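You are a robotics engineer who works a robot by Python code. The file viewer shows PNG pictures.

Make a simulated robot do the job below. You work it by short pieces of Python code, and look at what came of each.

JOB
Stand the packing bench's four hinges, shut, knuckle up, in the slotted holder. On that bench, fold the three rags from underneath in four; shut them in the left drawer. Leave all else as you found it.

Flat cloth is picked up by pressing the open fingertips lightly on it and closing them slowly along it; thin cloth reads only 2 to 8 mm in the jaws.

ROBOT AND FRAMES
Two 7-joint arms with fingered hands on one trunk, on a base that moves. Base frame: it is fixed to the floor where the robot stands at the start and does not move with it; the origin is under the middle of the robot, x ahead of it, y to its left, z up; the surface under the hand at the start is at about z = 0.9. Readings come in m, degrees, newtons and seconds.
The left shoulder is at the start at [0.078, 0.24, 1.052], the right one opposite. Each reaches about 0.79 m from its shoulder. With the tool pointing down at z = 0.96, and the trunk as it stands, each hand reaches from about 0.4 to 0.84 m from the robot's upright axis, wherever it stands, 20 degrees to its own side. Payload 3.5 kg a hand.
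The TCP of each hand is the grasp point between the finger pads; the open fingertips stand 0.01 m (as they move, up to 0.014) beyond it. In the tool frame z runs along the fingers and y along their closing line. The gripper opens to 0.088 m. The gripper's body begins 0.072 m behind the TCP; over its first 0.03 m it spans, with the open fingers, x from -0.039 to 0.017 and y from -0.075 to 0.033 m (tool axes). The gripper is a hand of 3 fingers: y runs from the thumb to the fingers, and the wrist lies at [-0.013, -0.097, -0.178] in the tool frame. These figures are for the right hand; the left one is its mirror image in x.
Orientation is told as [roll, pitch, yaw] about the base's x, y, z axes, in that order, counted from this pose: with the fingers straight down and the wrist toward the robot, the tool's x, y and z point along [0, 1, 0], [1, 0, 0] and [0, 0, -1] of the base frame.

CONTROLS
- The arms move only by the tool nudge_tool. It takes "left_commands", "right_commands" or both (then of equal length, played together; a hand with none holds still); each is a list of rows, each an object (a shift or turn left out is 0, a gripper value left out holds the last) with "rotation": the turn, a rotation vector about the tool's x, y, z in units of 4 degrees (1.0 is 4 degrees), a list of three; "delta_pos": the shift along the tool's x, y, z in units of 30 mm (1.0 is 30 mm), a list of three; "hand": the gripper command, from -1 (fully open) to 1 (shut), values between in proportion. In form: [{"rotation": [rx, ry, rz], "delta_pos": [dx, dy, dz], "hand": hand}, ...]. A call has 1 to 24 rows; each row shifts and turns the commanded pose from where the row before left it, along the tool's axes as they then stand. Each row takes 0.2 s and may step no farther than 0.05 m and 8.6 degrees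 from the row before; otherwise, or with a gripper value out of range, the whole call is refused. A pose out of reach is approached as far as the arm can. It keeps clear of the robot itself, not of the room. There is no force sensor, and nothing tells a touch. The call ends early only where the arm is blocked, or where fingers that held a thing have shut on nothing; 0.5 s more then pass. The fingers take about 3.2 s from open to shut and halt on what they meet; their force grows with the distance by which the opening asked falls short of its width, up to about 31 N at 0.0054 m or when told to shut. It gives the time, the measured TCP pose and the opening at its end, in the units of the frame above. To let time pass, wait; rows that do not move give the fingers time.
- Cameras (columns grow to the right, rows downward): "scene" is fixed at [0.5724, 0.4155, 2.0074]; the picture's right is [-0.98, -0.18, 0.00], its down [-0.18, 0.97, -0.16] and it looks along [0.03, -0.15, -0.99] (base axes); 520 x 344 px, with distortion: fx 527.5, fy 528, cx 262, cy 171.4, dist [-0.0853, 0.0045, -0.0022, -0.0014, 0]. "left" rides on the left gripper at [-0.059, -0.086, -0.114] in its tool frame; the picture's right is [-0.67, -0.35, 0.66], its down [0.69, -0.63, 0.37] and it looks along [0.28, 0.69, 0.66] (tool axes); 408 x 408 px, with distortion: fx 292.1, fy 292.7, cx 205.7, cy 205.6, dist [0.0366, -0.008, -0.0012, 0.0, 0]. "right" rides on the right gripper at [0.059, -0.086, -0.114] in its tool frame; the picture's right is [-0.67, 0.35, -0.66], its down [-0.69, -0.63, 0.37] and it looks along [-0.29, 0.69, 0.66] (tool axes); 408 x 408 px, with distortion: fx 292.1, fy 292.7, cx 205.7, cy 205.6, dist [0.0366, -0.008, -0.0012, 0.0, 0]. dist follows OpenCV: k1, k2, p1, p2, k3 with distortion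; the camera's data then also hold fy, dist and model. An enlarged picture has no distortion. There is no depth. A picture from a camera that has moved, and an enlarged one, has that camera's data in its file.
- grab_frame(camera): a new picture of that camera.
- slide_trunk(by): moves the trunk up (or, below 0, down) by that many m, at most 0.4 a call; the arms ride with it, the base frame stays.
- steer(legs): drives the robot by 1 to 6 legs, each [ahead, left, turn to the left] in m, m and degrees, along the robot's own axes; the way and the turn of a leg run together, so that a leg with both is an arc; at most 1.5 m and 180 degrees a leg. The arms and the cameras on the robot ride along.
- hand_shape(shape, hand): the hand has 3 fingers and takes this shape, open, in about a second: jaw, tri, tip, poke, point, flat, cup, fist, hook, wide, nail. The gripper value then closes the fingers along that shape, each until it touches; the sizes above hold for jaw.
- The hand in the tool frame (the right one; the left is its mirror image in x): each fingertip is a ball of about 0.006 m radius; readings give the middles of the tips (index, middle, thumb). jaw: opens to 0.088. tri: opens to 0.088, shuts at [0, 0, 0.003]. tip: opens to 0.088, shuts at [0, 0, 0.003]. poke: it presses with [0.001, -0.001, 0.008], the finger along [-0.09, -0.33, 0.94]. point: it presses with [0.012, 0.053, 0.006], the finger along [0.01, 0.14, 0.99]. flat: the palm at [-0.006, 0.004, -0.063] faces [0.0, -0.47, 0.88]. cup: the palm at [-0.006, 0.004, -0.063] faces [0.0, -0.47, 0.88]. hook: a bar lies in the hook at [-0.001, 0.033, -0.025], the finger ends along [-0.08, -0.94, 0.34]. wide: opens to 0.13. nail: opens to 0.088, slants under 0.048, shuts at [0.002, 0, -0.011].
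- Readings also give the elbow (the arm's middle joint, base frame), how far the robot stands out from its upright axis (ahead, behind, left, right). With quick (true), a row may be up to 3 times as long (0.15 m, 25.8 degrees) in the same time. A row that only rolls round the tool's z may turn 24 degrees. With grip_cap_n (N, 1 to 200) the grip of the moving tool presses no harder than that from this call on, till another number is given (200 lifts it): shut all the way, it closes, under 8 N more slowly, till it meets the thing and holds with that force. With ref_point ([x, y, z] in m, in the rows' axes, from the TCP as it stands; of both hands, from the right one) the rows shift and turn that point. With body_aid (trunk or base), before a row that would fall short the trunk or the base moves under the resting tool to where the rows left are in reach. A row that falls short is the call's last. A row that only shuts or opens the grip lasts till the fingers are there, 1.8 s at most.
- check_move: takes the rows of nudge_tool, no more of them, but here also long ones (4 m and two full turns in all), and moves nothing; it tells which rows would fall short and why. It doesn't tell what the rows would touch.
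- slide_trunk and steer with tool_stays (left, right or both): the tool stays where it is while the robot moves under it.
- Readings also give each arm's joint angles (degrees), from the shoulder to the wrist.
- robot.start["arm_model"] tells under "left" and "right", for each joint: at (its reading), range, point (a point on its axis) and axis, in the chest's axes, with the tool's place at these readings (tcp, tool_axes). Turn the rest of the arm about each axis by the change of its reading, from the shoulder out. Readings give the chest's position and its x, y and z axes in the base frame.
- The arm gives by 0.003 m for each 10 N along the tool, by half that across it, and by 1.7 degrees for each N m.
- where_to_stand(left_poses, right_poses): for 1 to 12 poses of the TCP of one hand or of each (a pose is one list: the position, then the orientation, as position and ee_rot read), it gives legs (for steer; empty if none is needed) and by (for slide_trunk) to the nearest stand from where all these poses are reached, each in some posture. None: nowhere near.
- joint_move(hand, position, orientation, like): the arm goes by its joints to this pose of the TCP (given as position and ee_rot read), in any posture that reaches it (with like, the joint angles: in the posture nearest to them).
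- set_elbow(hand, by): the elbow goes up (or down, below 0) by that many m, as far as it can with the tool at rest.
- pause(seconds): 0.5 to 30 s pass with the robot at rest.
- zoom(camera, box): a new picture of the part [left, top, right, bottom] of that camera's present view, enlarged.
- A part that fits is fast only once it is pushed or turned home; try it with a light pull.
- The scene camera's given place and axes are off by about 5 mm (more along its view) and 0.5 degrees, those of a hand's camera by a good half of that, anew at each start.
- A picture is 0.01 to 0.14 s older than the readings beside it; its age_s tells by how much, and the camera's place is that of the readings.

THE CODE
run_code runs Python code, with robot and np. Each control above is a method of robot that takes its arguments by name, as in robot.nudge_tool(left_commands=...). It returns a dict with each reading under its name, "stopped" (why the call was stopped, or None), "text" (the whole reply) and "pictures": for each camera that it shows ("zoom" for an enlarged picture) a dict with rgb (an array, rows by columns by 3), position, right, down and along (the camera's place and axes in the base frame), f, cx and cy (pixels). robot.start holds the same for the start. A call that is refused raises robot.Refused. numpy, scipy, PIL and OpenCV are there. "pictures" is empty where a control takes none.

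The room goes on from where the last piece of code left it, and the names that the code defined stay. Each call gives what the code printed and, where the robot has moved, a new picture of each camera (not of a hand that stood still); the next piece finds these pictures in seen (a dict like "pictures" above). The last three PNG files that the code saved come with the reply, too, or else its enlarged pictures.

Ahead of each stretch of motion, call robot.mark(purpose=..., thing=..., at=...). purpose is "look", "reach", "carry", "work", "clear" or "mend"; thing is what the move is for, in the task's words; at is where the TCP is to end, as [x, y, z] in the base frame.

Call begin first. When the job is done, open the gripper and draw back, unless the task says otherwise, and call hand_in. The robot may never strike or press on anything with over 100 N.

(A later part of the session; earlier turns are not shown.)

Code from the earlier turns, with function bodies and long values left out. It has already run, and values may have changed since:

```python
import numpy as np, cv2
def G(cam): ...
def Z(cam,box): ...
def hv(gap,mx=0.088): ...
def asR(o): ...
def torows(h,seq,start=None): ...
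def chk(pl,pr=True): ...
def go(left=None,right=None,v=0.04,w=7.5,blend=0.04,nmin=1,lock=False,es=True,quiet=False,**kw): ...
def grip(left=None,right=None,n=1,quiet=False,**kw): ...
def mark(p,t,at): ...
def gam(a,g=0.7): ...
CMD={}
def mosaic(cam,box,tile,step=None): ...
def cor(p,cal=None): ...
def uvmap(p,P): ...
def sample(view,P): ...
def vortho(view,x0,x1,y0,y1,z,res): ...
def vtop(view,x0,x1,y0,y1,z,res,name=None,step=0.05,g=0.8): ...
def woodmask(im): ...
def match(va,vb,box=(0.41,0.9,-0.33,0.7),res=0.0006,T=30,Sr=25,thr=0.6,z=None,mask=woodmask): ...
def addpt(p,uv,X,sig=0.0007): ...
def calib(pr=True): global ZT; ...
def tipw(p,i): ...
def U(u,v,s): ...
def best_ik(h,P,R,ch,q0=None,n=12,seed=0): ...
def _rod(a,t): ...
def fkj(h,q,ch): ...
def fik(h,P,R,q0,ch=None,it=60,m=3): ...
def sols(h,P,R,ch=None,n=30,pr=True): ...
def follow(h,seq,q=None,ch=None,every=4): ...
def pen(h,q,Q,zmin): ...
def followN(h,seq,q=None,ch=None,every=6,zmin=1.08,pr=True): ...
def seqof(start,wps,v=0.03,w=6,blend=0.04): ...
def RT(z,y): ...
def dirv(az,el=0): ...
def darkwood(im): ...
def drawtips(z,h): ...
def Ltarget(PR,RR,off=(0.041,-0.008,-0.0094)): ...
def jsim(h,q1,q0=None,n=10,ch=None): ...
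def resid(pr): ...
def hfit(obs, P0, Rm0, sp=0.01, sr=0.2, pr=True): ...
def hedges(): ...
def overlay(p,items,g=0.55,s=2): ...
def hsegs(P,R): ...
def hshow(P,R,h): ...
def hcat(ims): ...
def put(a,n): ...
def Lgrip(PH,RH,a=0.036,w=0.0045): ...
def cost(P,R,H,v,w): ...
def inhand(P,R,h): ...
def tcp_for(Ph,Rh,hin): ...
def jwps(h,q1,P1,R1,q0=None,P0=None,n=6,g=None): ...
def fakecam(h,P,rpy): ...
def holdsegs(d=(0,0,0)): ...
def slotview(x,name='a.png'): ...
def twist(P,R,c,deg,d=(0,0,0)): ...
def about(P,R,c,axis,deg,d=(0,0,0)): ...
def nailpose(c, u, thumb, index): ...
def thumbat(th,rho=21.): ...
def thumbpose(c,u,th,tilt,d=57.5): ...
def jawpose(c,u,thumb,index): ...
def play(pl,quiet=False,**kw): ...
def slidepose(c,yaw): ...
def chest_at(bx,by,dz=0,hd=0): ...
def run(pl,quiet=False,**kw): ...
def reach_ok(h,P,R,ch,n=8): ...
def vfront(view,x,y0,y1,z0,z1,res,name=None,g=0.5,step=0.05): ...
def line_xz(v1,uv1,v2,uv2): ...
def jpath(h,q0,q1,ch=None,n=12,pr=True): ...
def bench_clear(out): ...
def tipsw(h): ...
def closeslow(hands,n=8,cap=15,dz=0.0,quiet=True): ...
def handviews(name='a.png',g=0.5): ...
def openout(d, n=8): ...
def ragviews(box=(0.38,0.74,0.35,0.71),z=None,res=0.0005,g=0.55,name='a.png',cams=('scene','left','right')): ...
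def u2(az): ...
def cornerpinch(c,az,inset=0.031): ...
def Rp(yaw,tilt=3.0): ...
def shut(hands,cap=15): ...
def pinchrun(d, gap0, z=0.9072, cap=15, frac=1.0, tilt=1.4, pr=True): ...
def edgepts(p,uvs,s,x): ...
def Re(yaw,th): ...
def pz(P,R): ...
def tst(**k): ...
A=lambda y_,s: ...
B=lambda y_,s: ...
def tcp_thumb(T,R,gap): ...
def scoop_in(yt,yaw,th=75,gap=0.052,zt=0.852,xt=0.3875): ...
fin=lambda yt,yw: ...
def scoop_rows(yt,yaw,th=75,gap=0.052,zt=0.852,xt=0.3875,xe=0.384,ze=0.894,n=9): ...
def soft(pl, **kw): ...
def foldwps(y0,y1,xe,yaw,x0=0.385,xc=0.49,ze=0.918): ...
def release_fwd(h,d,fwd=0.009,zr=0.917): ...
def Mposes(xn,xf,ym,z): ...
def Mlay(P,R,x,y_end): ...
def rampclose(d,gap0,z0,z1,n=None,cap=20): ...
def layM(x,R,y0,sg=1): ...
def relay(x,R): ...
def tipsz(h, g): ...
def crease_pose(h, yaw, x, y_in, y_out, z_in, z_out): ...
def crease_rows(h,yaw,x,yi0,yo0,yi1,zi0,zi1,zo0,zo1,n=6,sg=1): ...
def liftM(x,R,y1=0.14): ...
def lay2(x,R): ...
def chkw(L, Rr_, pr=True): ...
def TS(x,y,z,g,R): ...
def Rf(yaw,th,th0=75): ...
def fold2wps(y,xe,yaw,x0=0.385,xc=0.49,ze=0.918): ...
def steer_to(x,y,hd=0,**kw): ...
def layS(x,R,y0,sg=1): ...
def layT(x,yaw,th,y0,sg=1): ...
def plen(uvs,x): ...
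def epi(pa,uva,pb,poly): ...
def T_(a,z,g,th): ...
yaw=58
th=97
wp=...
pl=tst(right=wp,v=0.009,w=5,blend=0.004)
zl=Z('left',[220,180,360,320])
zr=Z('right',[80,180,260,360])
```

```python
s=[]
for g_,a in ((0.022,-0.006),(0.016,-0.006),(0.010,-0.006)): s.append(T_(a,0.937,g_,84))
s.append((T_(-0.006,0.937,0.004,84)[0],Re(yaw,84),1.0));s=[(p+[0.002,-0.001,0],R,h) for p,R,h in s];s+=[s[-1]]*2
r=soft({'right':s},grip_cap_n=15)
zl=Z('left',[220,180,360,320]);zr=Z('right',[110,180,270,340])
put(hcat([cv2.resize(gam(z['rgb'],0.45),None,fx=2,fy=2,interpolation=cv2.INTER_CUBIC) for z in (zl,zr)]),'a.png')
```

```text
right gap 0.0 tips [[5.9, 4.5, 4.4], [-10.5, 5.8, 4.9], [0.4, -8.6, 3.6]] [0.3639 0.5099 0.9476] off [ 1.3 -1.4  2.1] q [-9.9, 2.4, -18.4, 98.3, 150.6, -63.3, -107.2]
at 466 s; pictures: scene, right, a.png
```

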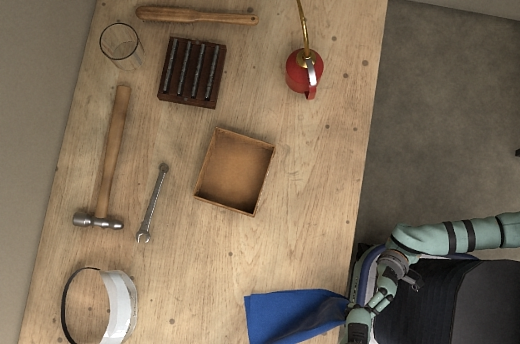

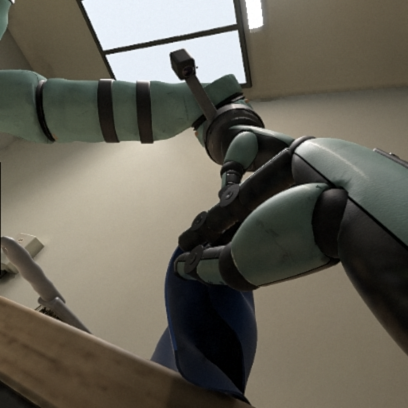

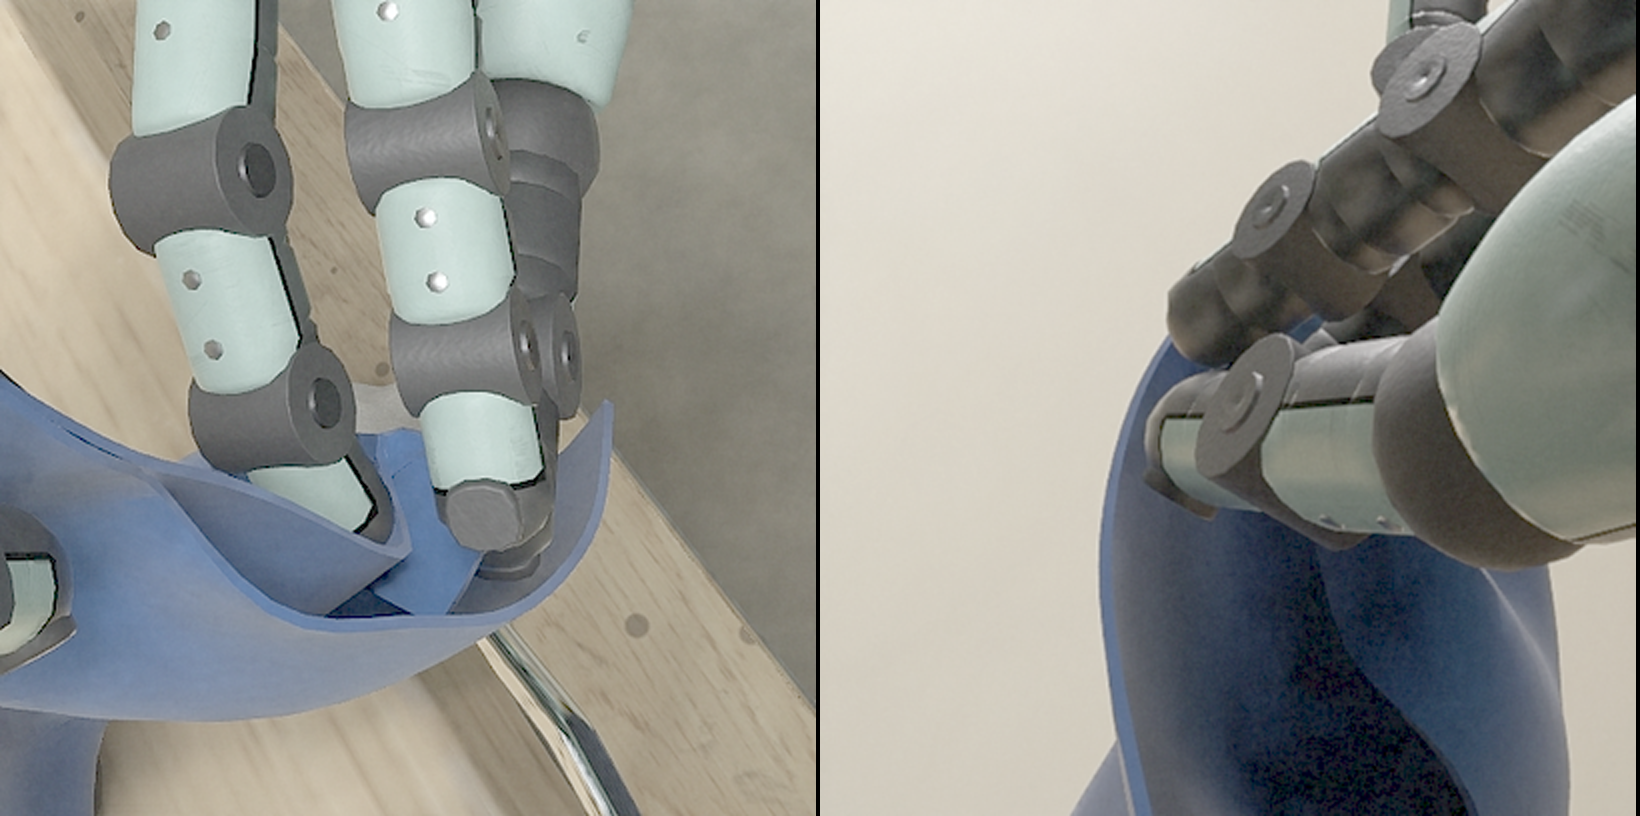

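```python
L=[([0.386,0.548,0.968],Re(-88,5)),([0.381,0.583,0.921],Re(-88,10))]
R_=[([0.366,0.512,0.938],Re(55,76)),([0.369,0.523,0.922],Re(52,68))]
pl=tst(left=L,right=R_,v=0.014,w=5,lock=True)
mark('mend','blue rag',R_[-1][0])
r=soft(pl)
zl=Z('left',[140,120,340,320]);zr=Z('right',[60,130,300,370]);zs=Z('scene',[215,245,385,343])
put(hcat([cv2.resize(gam(z['rgb'],0.45),None,fx=2,fy=2,interpolation=cv2.INTER_CUBIC) for z in (zl,zr)]),'a.png');put(cv2.resize(gam(zs['rgb'],0.6),None,fx=2,fy=2),'b.png')
```

```text
10 every row is in reach
left gap 0.0 tips [[-4.0, 3.9, 4.7], [11.1, -0.4, 3.6], [0.9, -7.8, 2.2]] [0.3813 0.5802 0.9216] off [ 0.3 -2.8  0.6] q [23.9, 30.2, -25.6, 114.3, 99.3, -93.8, -12.6]
right gap 0.0 tips [[5.0, 0.2, 2.6], [-7.3, 5.1, 4.0], [-1.0, -2.8, 2.5]] [0.37   0.5237 0.9224] off [1.  0.7 0.4] q [-12.4, 5.2, -23.7, 106.6, 126.8, -39.9, -102.6]
at 470 s; pictures: scene, right, left, a.png, b.png
```

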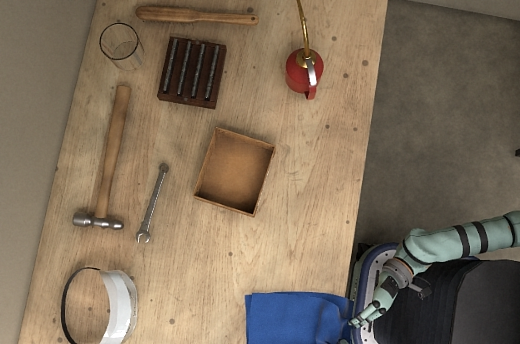

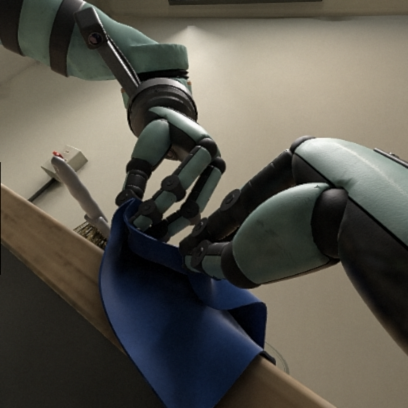

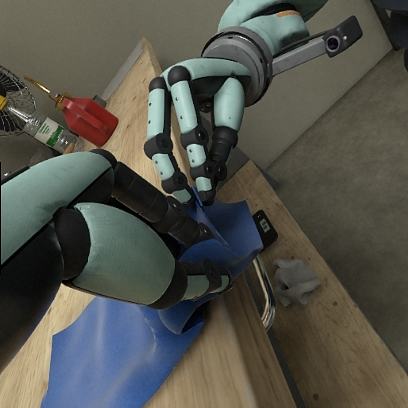

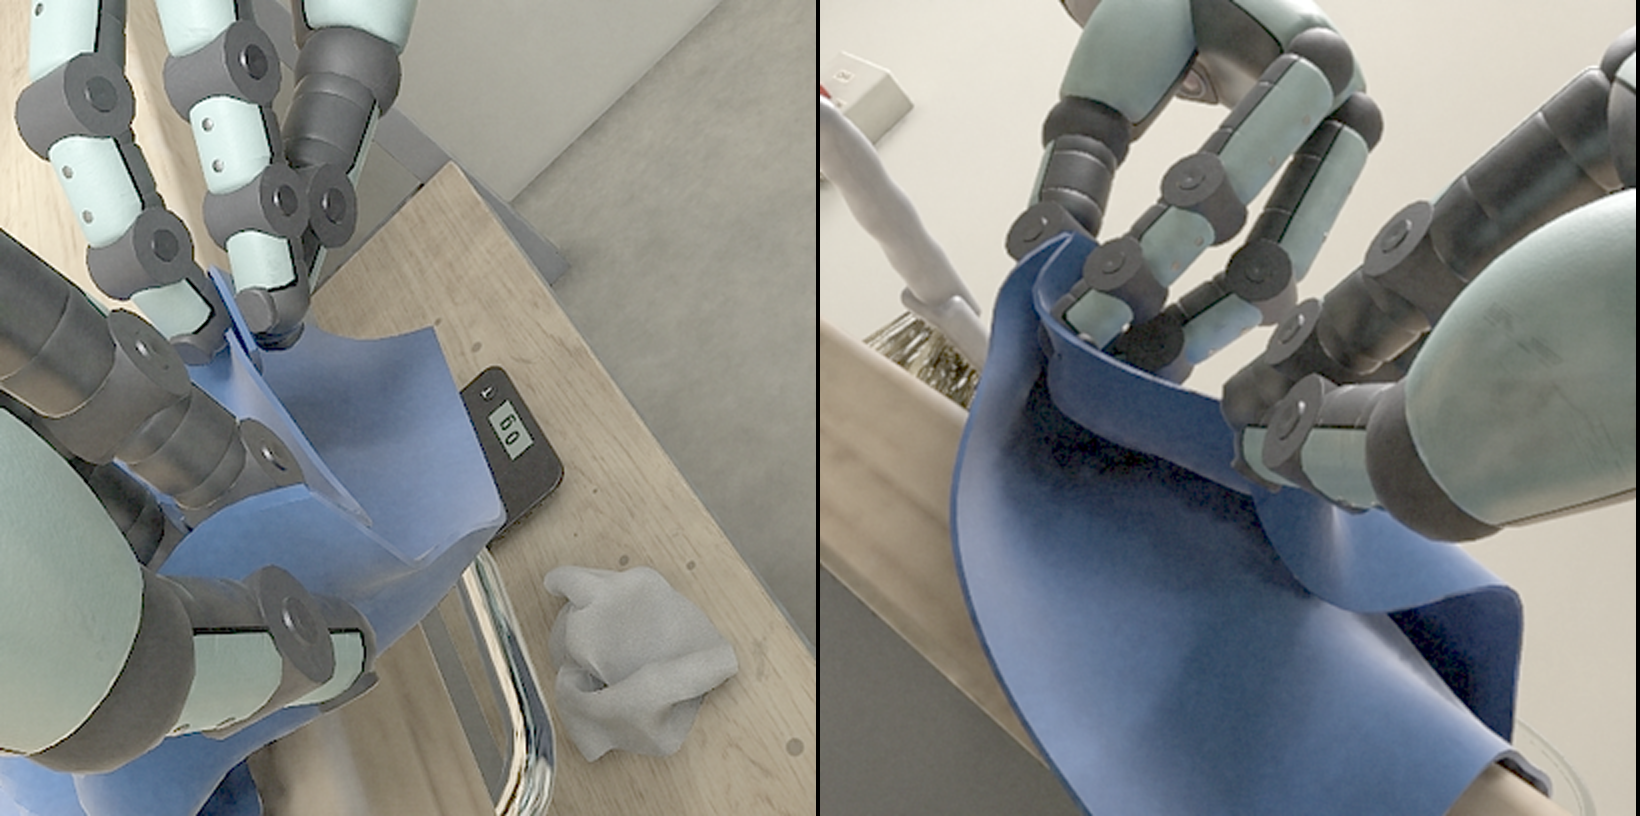

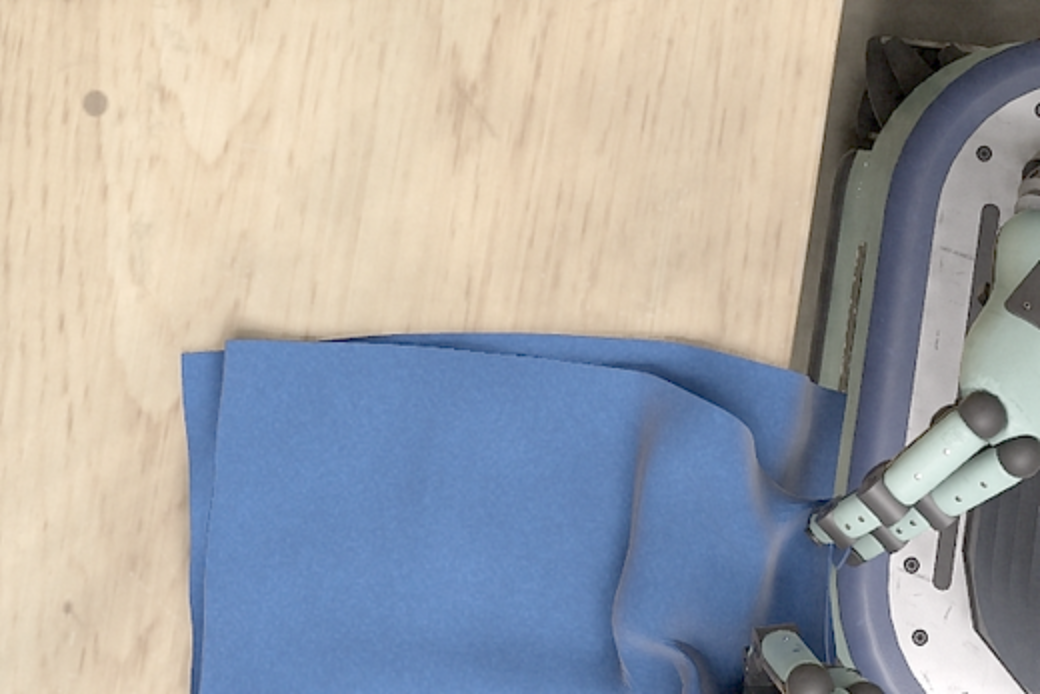

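```python
P0=CMD['left'][0].copy();Rl_=CMD['left'][1].copy()
s=[(P0,Rl_,hv(0.012)),(P0+[0,0.003,0.002],Rl_,hv(0.02)),(P0+[0,0.007,0.009],Rl_,hv(0.028)),(P0+[0,0.012,0.024],Rl_,hv(0.03))]
r=soft({'left':s})
pl=tst(left=[([0.375,0.61,0.975],Re(-80,14),hv(0.04)),([0.345,0.63,0.97],Re(-62,30),hv(0.05))],right=[([0.365,0.506,0.932],Re(45,64)),([0.359,0.489,0.928],Re(36,62))],v=0.012,w=5)
mark('mend','blue rag',pl['right'][-1][0])
r=soft(pl)
o=ragviews((0.33,0.65,0.43,0.65),name='a.png',res=0.0004)
ims=[G(c)['rgb'] for c in ('left','right')]
put(hcat([cv2.resize(gam(i,0.5),None,fx=2,fy=2) for i in ims]),'b.png')
```

```text
left gap 0.0271 tips [[-4.9, 20.9, 3.9], [8.6, 21.4, 2.9], [0.0, -20.9, 2.6]] [0.3815 0.5937 0.945 ] off [ 0.5 -1.3 -0. ] q [25.3, 33.1, -23.7, 116.9, 103.5, -95.9, -9.3]
9 every row is in reach
left gap 0.0495 tips [[-4.3, 31.1, 4.1], [9.1, 30.5, 3.1], [0.0, -30.2, 3.5]] [0.3452 0.6295 0.9706] off [ 0.2 -0.5  0.6] q [-4.0, 25.7, -5.2, 135.4, 89.9, -77.3, -14.1]
right gap 0.0 tips [[5.0, 0.2, 2.6], [-7.3, 5.1, 4.0], [-1.0, -2.8, 2.5]] [0.3592 0.4878 0.9299] off [ 0.2 -1.2  1.9] q [-21.9, 7.2, -27.7, 118.5, 115.4, -17.9, -108.5]
at 474 s; pictures: scene, right, left, a.png, b.png
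```

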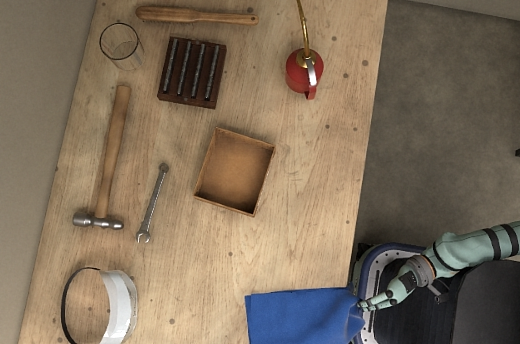

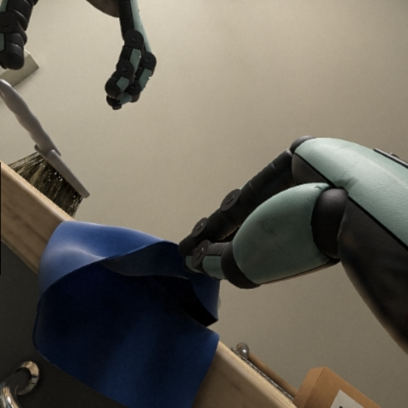

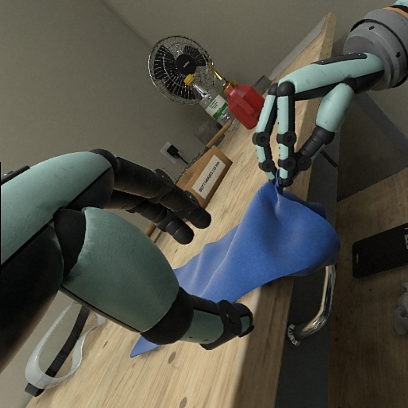

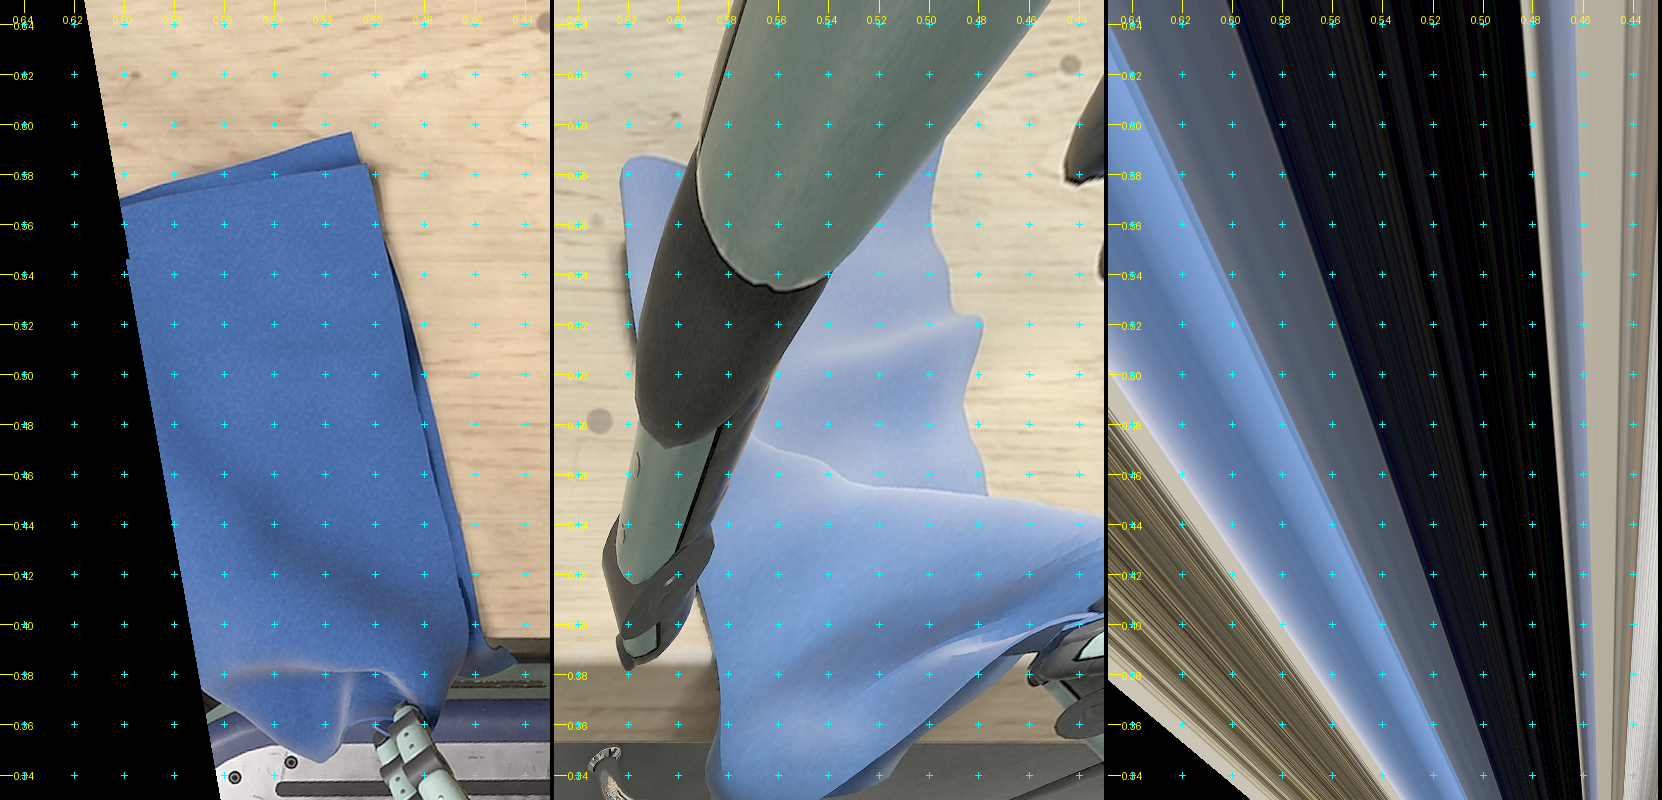

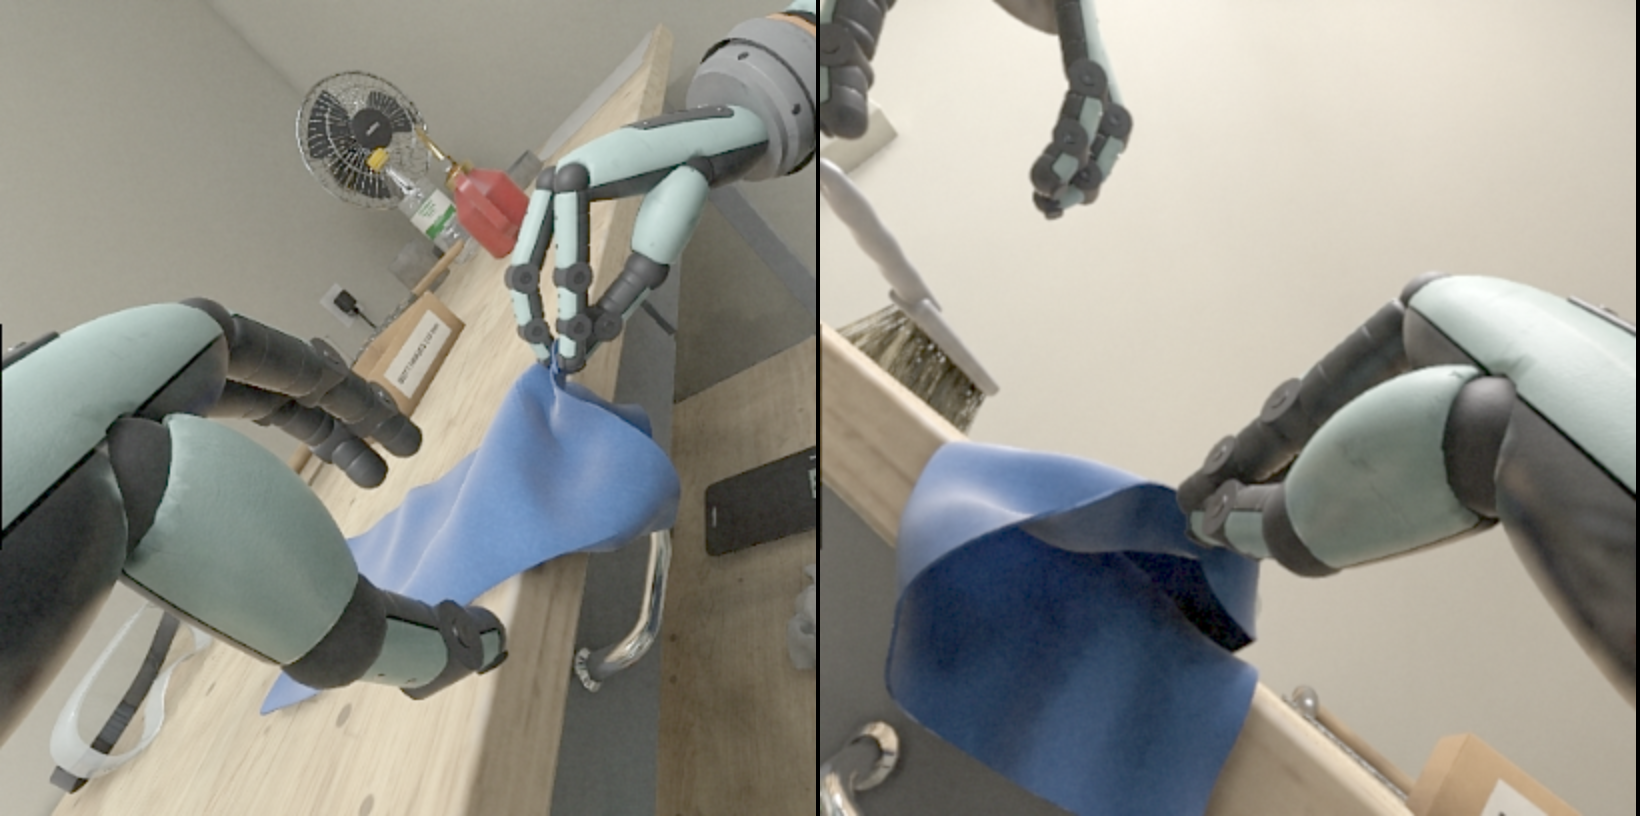

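```python
gp=0.07
c0=np.array([0.553,0.559]);c1=np.array([0.583,0.520])
pl=tst(left=[([0.42,0.62,0.985],Rp(-70,8),hv(0.06)),([c0[0]-0.015,c0[1]+0.005,0.95],Rp(-78,1),hv(gp)),([c0[0],c0[1],0.922],Rp(-78,1),hv(gp))],v=0.035)
mark('mend','blue rag',[c0[0],c0[1],0.91])
run(pl)
o=ragviews((0.45,0.65,0.47,0.67),name='a.png',res=0.0004,cams=('scene','left'));print(tipsw('left'))
```

```text
10 every row is in reach
t 476.9 stopped: None base [0.0169, 0.5078, 0.6] trunk [-0.301, 0.153]
  left [0.5532, 0.5572, 0.9228] [0.1, -0.8, -78.1] gap 0.0715 jaw q [50.2, 18.9, -26.7, 72.8, 91.6, -92.8, -16.3] elb [0.298, 0.797, 1.048] | off mm [ 0.2 -1.8  0.8] deg 0.2
  right [0.36, 0.4875, 0.9294] [0.6, -62.1, 35.7] gap 0.0 jaw q [-22.0, 7.2, -27.7, 118.6, 115.3, -17.9, -108.5] elb [-0.063, 0.248, 0.943] | off mm [ 1.  -1.5  1.4] deg 0.4
[[0.55665659 0.51658508 0.91915576]
 [0.57008151 0.51882135 0.92058773]
 [0.54379093 0.5979933  0.91941387]]
at 477 s; pictures: scene, left, a.png
```

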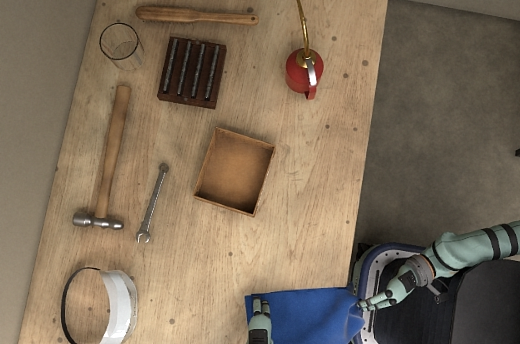

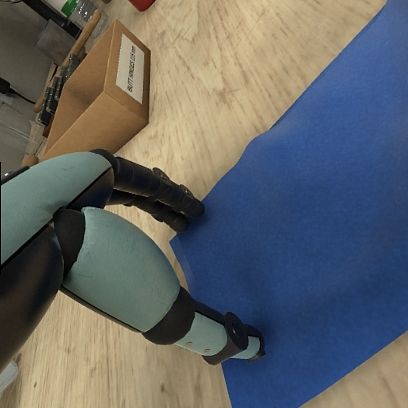

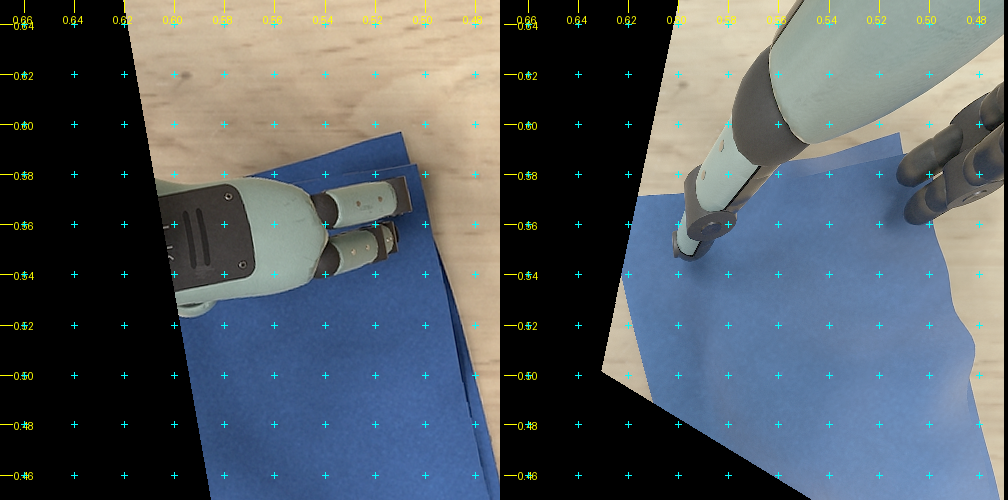

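```python
zp=0.9096
r=soft({'left':[(np.array([c0[0],c0[1],0.914]),Rp(-78,1),hv(gp)),(np.array([c0[0],c0[1],zp]),Rp(-78,1),hv(gp))]})
pl=tst(left=[([c0[0]+0.018,c0[1]-0.016,zp],Rp(-83,1)),([c1[0],c1[1],zp],Rp(-90,1))],right=[([0.366,0.481,0.922],Re(35,64)),([0.372,0.474,0.914],Re(33,68))],v=0.009,w=3,lock=True)
r=soft(pl)
o=ragviews((0.33,0.65,0.42,0.64),name='a.png',res=0.0004,cams=('scene','left'))
ims=[G(c)['rgb'] for c in ('left','right')]
put(hcat([cv2.resize(gam(i,0.5),None,fx=2,fy=2) for i in ims]),'b.png')
```

```text
left gap 0.0715 tips [[-5.0, 40.4, 4.2], [9.0, 40.8, 3.6], [-0.8, -41.9, 2.8]] [0.5535 0.5568 0.9111] off [ 0.5 -2.2  1.5] q [49.4, 18.3, -26.8, 71.6, 90.4, -91.2, -18.4]
7 every row is in reach
left gap 0.0674 tips [[-6.0, 40.5, 3.1], [10.4, 41.0, 2.6], [0.4, -41.2, 2.5]] [0.5829 0.518  0.9111] off [-0.1 -2.   1.5] q [62.5, 9.5, -25.6, 44.9, 95.7, -92.5, -38.1]
right gap 0.0 tips [[5.0, 0.2, 2.6], [-7.3, 5.1, 4.0], [-1.0, -2.8, 2.5]] [0.373  0.4725 0.9153] off [ 1.  -1.5  1.3] q [-23.7, -1.4, -20.0, 110.4, 133.6, -33.5, -122.5]
at 479 s; pictures: scene, right, left, a.png, b.png
```

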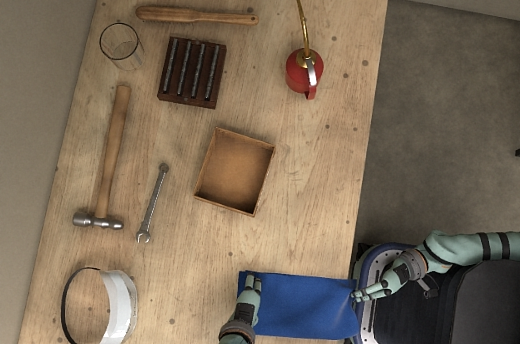

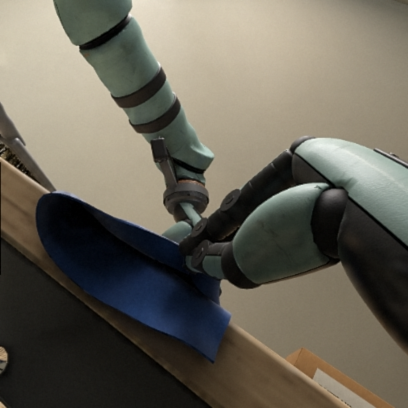

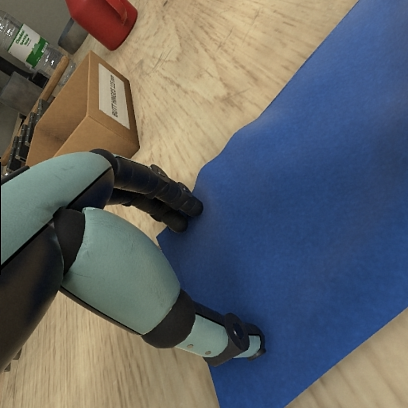

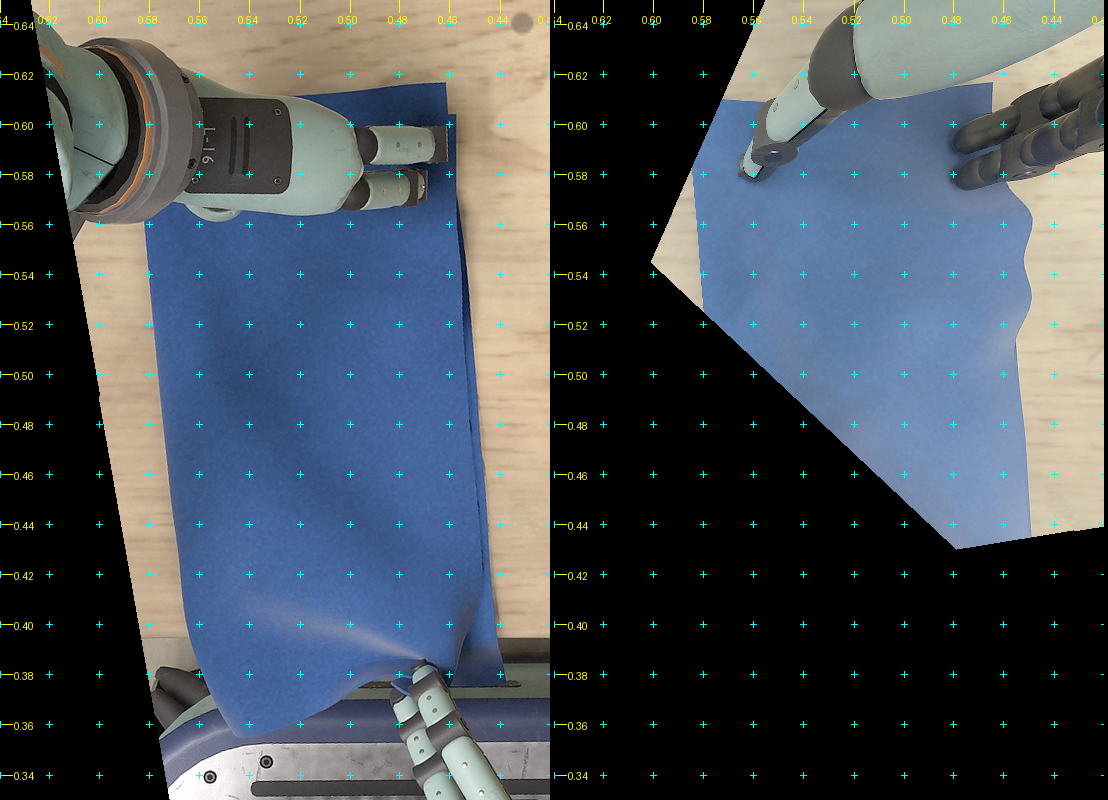

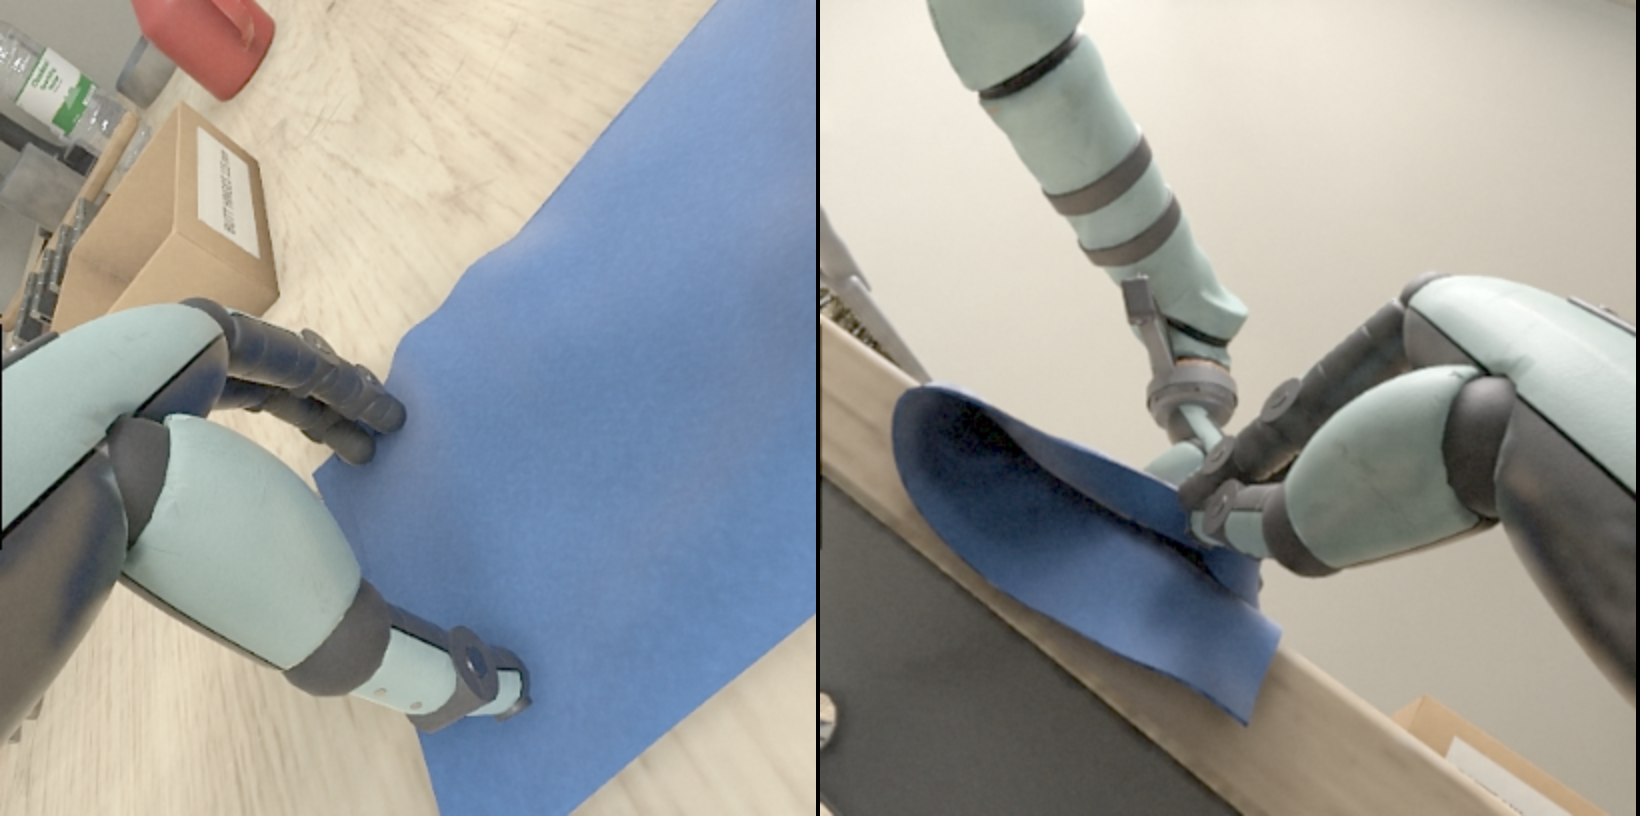

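```python
pl=tst(left=[([0.585,0.503,zp],Rp(-94.5,1))],right=[([0.365,0.465,0.912],Re(30,70))],v=0.007,w=2.5,lock=True)
r=soft(pl)
P0,R0_=CMD['right'][0].copy(),CMD['right'][1].copy()
s=[(P0+[-0.001,-0.002,0.0],R0_,hv(0.012)),(P0+[-0.004,-0.005,0.002],R0_,hv(0.02)),(P0+[-0.012,-0.010,0.002],R0_,hv(0.028)),(P0+[-0.024,-0.016,-0.002],R0_,hv(0.036)),(P0+[-0.038,-0.022,-0.012],R0_,hv(0.044))]
r=soft({'right':s})
Lw=[([0.583,0.505,0.935],Rp(-92,3),hv(0.065)),([0.52,0.54,0.97],Re(-75,12),hv(0.06)),([0.37,0.59,0.965],Re(-48,40),hv(0.052)),([0.335,0.578,0.915],Re(-32,68)),scoop_in(0.572,-28)[0]]
Rw=[(tcp_thumb([0.325,0.435,0.862],Re(28,75),0.052),Re(28,75),hv(0.052))]
Lw[-1]=(Lw[-1][0]+[-0.012,0,0.004],)+Lw[-1][1:]
mark('mend','blue rag',Lw[-1][0])
pl=tst(left=Lw,right=Rw,v=0.035,w=7)
run(pl)
o=ragviews((0.33,0.65,0.41,0.63),name='a.png',res=0.0004,cams=('scene',))
ims=[G(c)['rgb'] for c in ('left','right')]
put(hcat([cv2.resize(gam(i,0.5),None,fx=2,fy=2) for i in ims]),'b.png')
```

```text
3 every row is in reach
left gap 0.0699 tips [[-4.7, 36.2, 4.0], [9.0, 40.2, 4.4], [-0.3, -40.0, 2.8]] [0.5846 0.5006 0.9114] off [-0.4 -2.4  1.8] q [67.1, 6.1, -25.0, 35.6, 96.8, -92.6, -45.4]
right gap 0.0 tips [[5.0, 0.2, 2.6], [-7.3, 5.1, 4.0], [-1.0, -2.8, 2.5]] [0.3659 0.4632 0.9134] off [ 0.9 -1.8  1.4] q [-26.0, -2.0, -19.9, 109.7, 142.2, -35.6, -131.1]
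right gap 0.0363 tips [[4.9, 27.0, 2.7], [-8.8, 26.9, 3.1], [-0.3, -26.8, 2.8]] [0.3274 0.4407 0.902 ] off [ 0.4 -2.3  2. ] q [-32.6, 0.5, -18.7, 111.3, 147.9, -42.3, -132.2]
17 every row is in reach
t 486.9 stopped: None base [0.0169, 0.5078, 0.6] trunk [-0.301, 0.153]
  left [0.3358, 0.5675, 0.8915] [0.6, -75.0, -28.8] gap 0.0531 jaw q [-28.6, -1.7, -19.5, 102.8, 158.8, -49.5, -141.3] elb [-0.092, 0.724, 0.954] | off mm [-0.2 -1.6 -0.3] deg 0.3
  right [0.3321, 0.4357, 0.8939] [0.5, -74.8, 27.8] gap 0.0522 jaw q [-30.2, -0.9, -17.1, 104.8, 158.1, -50.5, -137.9] elb [-0.097, 0.29, 0.958] | off mm [ 1.6 -2.2  0.1] deg 0.4
at 487 s; pictures: scene, right, left, a.png, b.png
```

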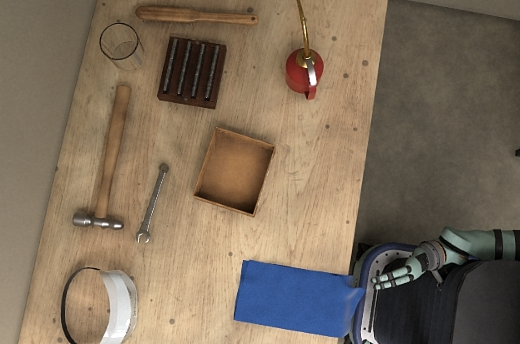

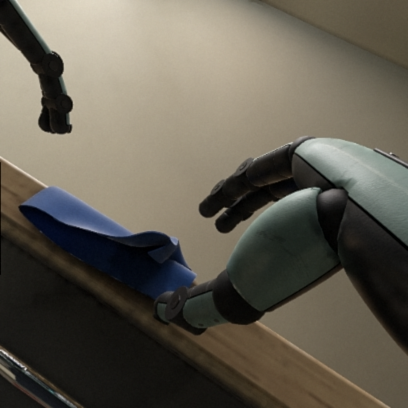

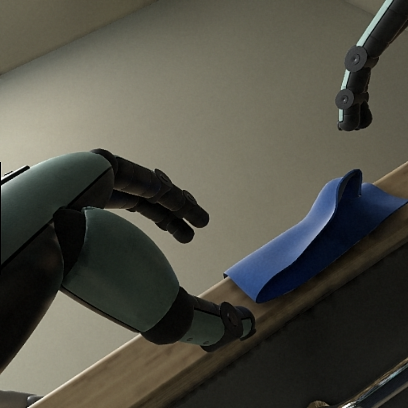

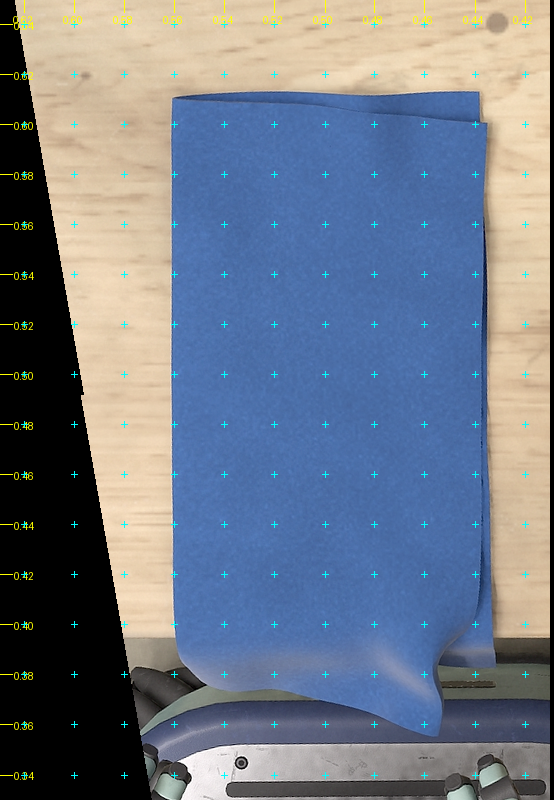

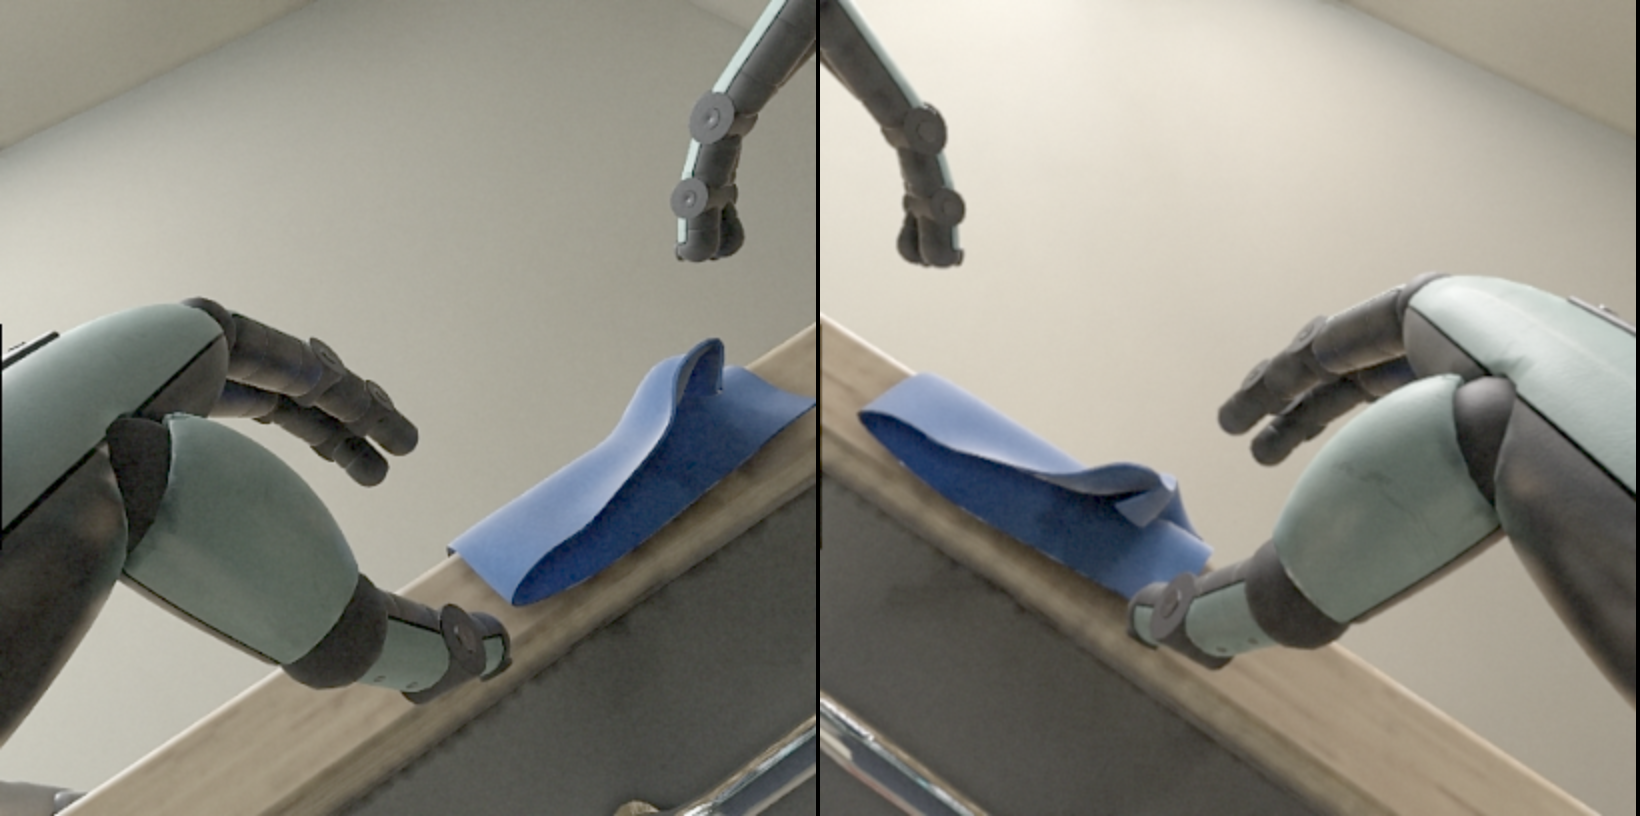

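```python
zl=Z('left',[310,150,407,247]);zr=Z('right',[110,205,210,305]);zs=Z('scene',[330,262,380,305])
put(hcat([cv2.resize(gam(z['rgb'],0.42),None,fx=2,fy=2,interpolation=cv2.INTER_CUBIC) for z in (zl,zr)]),'a.png');put(cv2.resize(gam(zs['rgb'],0.6),None,fx=1.5,fy=1.5),'b.png')
```

```text
at 487 s; pictures: a.png, b.png
```

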